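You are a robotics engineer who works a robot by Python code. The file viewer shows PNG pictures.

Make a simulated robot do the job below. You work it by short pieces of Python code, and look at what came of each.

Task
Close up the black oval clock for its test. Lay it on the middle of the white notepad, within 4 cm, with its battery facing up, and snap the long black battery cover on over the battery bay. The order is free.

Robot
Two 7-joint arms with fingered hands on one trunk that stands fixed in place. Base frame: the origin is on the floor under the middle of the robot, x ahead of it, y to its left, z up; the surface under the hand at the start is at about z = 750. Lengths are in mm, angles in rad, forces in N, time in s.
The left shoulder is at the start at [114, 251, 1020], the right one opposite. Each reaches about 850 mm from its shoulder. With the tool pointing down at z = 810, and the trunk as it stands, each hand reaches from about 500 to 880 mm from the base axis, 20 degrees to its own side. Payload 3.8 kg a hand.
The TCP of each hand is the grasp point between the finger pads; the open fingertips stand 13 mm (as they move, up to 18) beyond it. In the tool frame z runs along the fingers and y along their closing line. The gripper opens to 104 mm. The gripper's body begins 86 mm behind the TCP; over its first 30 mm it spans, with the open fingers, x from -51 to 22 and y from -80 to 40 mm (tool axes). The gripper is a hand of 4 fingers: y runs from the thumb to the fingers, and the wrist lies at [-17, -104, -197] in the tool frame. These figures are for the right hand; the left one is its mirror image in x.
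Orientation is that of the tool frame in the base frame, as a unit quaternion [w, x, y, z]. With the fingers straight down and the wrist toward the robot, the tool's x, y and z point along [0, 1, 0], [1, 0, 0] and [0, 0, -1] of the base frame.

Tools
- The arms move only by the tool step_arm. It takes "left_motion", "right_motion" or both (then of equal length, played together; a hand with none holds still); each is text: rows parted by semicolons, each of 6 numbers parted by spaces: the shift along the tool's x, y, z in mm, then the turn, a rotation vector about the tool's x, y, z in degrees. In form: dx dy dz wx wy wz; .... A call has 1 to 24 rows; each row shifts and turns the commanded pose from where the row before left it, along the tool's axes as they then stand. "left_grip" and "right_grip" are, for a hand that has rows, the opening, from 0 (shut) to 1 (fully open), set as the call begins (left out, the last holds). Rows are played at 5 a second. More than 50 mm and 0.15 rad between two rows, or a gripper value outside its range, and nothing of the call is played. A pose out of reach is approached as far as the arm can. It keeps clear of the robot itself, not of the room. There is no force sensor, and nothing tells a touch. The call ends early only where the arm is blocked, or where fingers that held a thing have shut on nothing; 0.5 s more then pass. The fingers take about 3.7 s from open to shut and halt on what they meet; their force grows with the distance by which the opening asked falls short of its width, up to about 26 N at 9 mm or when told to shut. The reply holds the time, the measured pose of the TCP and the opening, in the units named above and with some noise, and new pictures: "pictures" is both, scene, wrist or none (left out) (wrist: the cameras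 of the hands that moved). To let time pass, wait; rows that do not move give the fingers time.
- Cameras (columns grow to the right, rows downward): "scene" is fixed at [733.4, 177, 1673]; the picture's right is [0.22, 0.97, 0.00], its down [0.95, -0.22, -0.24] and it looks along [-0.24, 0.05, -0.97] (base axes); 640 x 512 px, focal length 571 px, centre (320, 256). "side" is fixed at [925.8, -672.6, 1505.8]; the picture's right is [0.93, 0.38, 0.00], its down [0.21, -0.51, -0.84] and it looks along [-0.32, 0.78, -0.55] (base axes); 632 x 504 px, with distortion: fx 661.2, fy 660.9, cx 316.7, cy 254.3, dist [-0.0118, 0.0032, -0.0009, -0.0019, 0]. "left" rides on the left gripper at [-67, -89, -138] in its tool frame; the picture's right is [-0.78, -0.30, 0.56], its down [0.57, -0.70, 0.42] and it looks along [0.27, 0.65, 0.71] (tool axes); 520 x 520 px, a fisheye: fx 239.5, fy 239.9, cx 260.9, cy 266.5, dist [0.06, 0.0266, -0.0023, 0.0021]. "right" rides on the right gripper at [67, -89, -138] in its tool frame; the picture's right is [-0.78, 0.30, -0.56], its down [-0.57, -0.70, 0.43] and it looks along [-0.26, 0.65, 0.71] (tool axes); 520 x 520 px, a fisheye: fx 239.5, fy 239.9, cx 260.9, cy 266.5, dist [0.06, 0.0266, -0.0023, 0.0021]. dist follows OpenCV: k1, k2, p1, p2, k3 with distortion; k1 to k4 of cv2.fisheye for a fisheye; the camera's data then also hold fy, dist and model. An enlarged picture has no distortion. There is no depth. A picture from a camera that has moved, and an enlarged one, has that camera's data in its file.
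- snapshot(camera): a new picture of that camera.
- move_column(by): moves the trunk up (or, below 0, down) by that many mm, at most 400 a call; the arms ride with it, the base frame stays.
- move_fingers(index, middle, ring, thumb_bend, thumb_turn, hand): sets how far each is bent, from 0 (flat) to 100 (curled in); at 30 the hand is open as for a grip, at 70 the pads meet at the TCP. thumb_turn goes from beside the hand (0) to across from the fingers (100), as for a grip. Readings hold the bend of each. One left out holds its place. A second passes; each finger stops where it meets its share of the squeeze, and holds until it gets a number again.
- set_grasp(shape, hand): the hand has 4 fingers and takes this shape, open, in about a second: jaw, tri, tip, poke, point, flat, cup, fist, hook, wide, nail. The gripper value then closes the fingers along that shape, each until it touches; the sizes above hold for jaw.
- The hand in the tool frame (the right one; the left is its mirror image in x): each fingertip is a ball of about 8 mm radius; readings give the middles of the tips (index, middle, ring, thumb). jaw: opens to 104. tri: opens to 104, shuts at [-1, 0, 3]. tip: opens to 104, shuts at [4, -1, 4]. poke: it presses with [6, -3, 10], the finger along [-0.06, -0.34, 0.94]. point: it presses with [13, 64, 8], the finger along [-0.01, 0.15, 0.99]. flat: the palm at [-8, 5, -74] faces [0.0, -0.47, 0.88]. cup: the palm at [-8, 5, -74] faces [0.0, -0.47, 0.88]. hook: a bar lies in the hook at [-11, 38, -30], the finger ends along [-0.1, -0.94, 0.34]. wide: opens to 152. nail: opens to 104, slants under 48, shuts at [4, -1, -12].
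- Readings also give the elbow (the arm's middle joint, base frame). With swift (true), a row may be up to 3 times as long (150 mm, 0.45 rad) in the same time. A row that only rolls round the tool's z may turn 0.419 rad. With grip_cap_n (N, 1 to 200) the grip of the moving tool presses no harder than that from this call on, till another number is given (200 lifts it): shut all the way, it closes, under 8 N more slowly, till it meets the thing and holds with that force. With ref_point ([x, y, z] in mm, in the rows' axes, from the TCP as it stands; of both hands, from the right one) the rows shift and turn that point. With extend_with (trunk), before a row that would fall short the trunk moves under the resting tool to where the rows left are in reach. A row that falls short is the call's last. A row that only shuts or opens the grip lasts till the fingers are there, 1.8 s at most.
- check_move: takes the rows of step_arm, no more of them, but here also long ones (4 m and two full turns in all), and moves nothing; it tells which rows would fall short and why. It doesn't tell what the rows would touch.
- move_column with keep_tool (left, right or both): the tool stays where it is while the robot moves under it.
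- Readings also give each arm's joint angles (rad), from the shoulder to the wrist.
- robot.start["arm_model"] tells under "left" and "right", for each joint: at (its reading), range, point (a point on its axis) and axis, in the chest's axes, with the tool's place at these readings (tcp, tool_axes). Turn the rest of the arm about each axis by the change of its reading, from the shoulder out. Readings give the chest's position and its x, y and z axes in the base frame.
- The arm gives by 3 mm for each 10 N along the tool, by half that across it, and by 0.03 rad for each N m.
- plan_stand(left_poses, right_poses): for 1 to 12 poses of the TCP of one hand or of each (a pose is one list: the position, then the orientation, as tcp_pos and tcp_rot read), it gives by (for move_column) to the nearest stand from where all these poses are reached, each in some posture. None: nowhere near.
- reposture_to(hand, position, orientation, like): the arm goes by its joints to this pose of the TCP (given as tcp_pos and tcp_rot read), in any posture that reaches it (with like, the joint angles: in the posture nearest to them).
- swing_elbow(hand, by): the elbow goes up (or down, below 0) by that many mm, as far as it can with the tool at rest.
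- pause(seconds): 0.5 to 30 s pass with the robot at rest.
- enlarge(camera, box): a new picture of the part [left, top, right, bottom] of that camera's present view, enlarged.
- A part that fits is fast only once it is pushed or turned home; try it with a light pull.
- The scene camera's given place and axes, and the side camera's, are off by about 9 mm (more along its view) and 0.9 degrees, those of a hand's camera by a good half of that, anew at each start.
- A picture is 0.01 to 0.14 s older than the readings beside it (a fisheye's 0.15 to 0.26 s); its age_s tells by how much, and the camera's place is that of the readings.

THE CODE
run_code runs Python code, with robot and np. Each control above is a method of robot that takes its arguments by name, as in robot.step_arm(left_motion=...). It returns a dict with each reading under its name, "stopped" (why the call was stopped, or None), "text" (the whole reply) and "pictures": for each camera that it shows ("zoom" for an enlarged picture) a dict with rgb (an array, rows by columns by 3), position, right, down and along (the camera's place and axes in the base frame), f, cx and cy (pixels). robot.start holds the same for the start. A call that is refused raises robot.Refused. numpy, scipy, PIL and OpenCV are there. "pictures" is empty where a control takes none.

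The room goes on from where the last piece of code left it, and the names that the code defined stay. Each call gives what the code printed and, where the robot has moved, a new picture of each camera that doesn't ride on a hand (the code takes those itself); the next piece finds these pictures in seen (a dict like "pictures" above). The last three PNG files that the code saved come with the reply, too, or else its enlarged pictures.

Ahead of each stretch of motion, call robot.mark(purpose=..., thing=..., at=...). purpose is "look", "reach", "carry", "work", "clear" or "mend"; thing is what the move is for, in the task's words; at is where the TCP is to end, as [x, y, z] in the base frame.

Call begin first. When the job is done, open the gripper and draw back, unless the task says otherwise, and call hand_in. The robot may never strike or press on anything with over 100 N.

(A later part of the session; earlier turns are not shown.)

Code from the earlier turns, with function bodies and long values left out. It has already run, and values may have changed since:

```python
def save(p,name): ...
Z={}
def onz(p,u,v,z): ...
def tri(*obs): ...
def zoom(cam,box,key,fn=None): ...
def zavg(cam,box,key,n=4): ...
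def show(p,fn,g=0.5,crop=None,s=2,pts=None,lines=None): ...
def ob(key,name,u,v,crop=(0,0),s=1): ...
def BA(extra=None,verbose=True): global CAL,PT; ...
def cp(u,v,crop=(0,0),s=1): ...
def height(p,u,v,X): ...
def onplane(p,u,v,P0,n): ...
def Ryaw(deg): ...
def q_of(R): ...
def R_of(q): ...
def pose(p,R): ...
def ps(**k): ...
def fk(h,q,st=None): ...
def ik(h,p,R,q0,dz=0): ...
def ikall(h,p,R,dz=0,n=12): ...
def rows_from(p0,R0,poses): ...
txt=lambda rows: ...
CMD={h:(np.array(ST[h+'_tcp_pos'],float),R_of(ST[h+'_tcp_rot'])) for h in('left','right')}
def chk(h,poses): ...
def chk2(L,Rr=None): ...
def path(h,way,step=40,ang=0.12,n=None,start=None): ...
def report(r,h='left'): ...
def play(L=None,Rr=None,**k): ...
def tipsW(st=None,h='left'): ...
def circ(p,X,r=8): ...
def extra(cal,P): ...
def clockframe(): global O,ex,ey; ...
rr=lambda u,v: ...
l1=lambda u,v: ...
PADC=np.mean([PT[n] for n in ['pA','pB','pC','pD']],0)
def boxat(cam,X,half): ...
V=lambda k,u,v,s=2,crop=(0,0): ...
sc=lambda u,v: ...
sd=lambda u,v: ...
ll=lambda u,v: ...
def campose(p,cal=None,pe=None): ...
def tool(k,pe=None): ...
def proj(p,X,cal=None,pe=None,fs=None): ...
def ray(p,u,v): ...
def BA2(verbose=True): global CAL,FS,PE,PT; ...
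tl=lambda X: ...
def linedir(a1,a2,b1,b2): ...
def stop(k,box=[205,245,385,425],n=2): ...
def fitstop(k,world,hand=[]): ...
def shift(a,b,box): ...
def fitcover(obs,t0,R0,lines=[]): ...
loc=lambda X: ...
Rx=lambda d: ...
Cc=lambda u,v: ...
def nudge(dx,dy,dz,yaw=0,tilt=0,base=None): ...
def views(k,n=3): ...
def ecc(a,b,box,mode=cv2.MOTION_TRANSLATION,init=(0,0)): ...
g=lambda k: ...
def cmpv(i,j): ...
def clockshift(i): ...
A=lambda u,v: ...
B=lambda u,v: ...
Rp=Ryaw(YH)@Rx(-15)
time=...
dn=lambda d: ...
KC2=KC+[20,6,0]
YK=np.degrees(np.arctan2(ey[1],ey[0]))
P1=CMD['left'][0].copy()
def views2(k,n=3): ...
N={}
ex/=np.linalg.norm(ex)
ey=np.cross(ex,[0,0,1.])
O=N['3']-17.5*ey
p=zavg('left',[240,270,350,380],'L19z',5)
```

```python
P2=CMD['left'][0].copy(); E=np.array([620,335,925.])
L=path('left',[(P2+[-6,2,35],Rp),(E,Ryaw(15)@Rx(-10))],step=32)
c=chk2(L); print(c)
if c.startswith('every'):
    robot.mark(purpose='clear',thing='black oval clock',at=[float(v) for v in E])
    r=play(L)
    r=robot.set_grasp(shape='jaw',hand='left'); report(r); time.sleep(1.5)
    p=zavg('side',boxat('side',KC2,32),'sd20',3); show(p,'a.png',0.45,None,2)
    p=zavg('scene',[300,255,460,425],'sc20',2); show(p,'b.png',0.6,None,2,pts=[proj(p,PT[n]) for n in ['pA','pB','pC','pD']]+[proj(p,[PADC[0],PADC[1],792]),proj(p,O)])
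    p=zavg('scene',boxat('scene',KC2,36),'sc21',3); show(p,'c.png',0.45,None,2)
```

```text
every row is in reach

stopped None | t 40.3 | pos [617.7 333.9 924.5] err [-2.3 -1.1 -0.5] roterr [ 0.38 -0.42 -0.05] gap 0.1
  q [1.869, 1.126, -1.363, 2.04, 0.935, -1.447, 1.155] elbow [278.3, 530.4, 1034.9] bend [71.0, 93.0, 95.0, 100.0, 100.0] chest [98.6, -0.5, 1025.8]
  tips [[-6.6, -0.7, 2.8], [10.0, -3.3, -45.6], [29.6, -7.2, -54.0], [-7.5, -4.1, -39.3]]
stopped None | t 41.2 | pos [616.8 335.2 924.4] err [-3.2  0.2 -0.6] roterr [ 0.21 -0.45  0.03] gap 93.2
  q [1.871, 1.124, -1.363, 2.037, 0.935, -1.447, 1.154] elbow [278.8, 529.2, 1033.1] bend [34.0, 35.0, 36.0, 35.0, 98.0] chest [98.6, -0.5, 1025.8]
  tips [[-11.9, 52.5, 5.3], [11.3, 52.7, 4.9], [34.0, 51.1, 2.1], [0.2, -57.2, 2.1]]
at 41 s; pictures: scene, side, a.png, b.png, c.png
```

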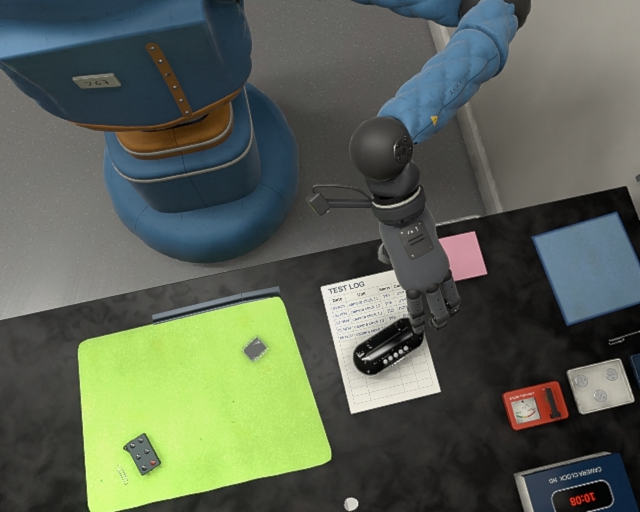

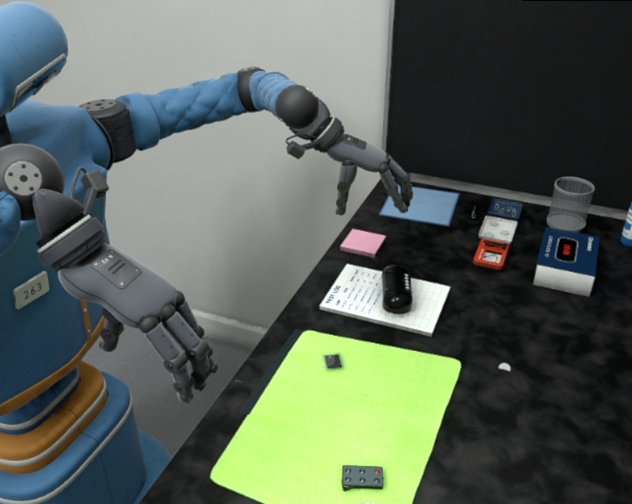

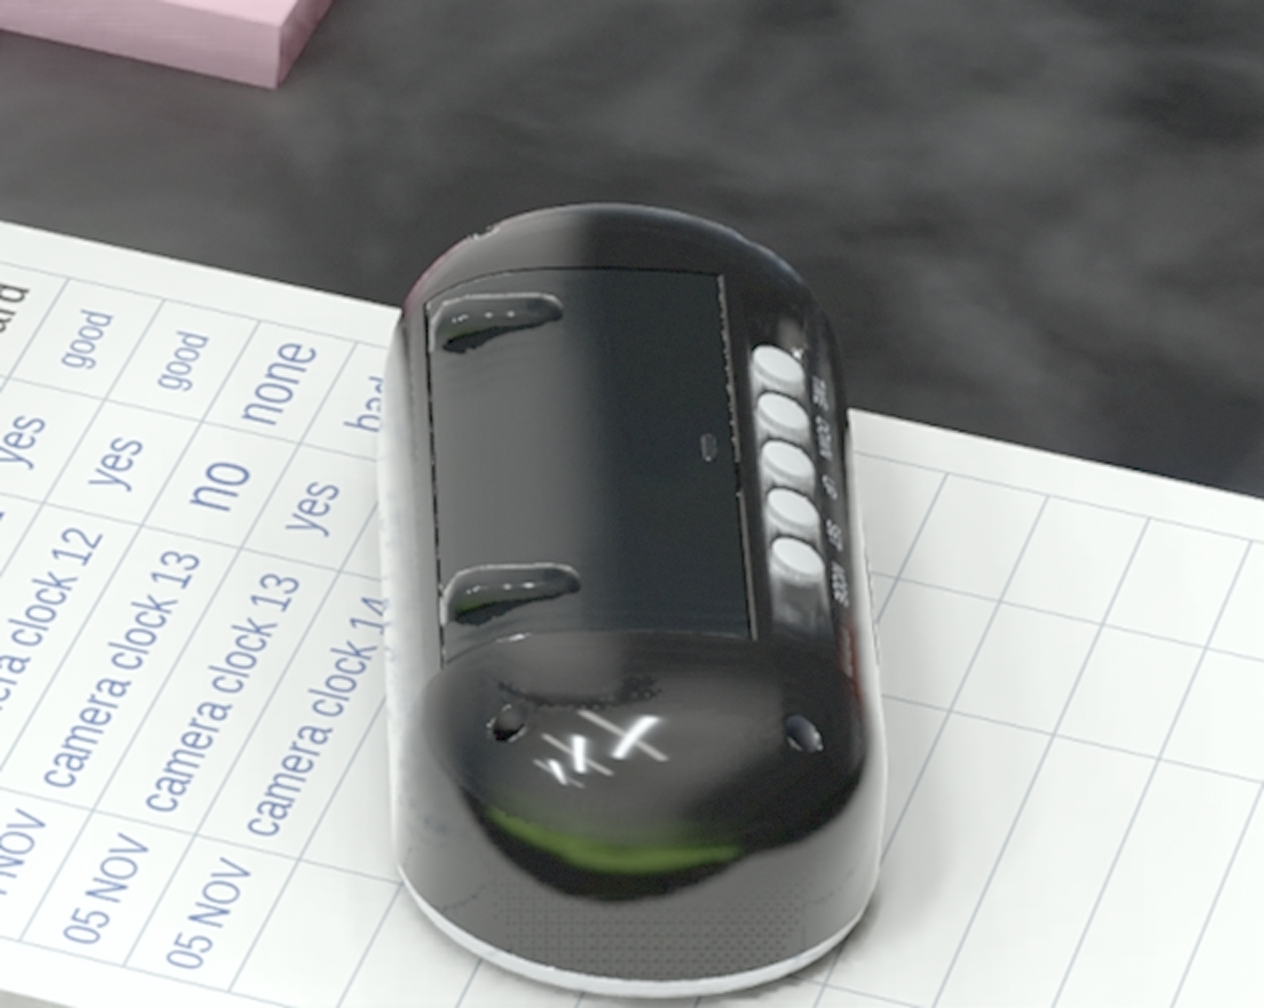

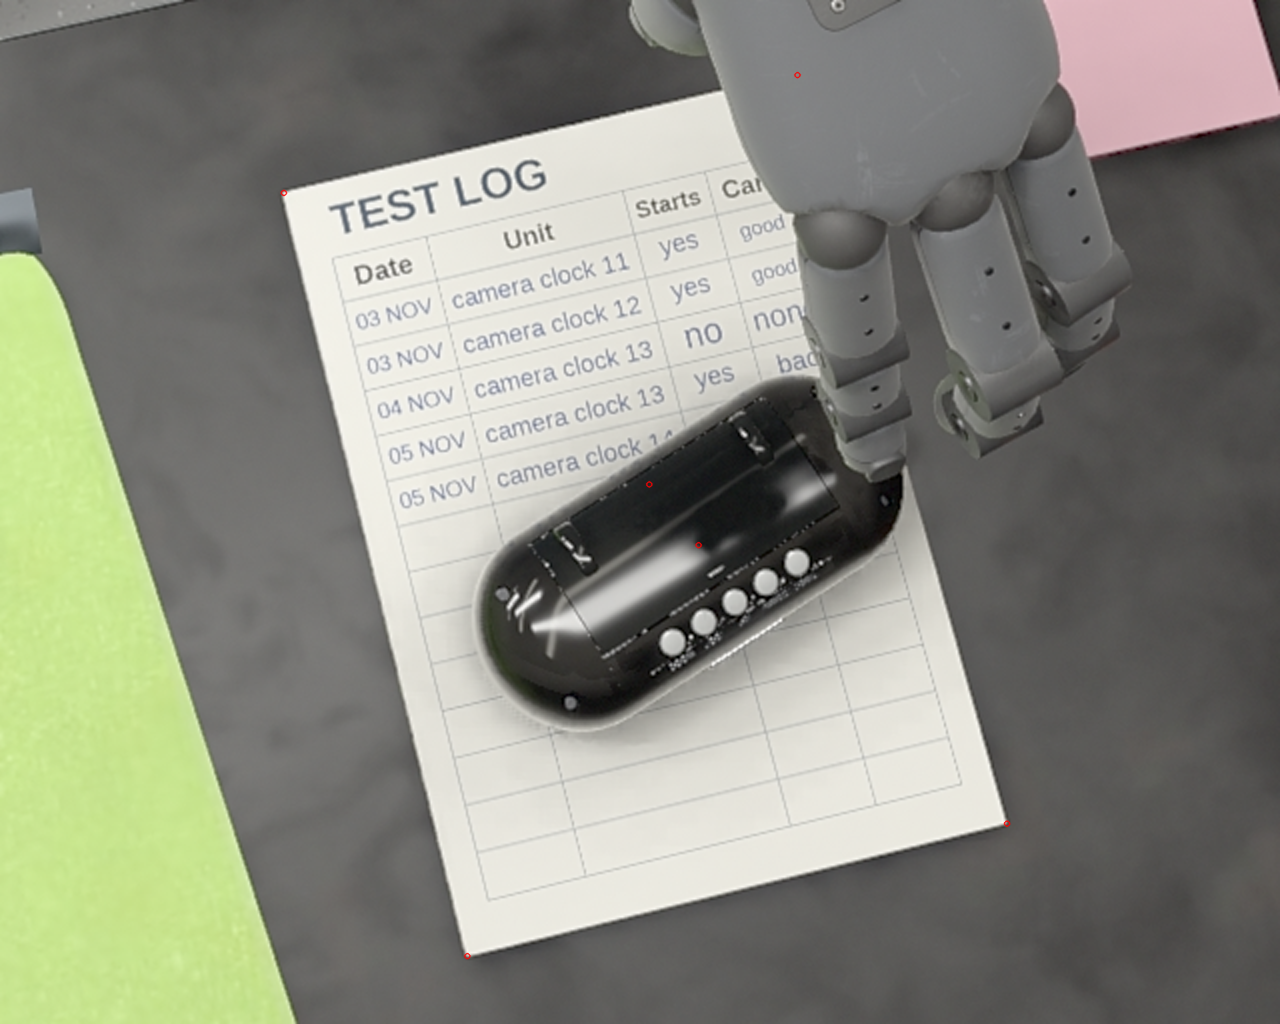

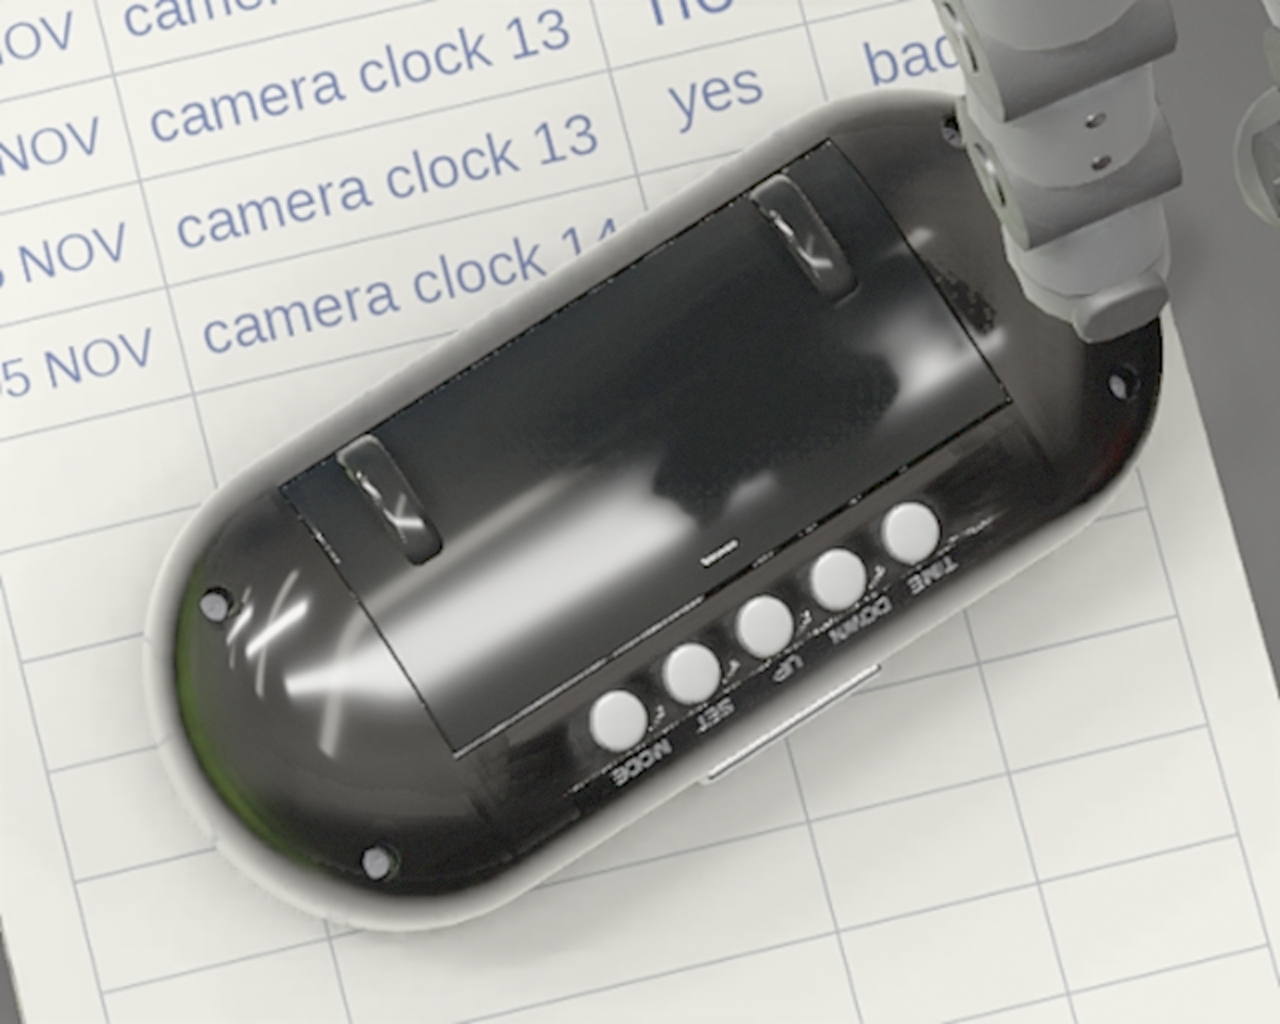

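Request:
hand_in()

```text
Handed in.
```

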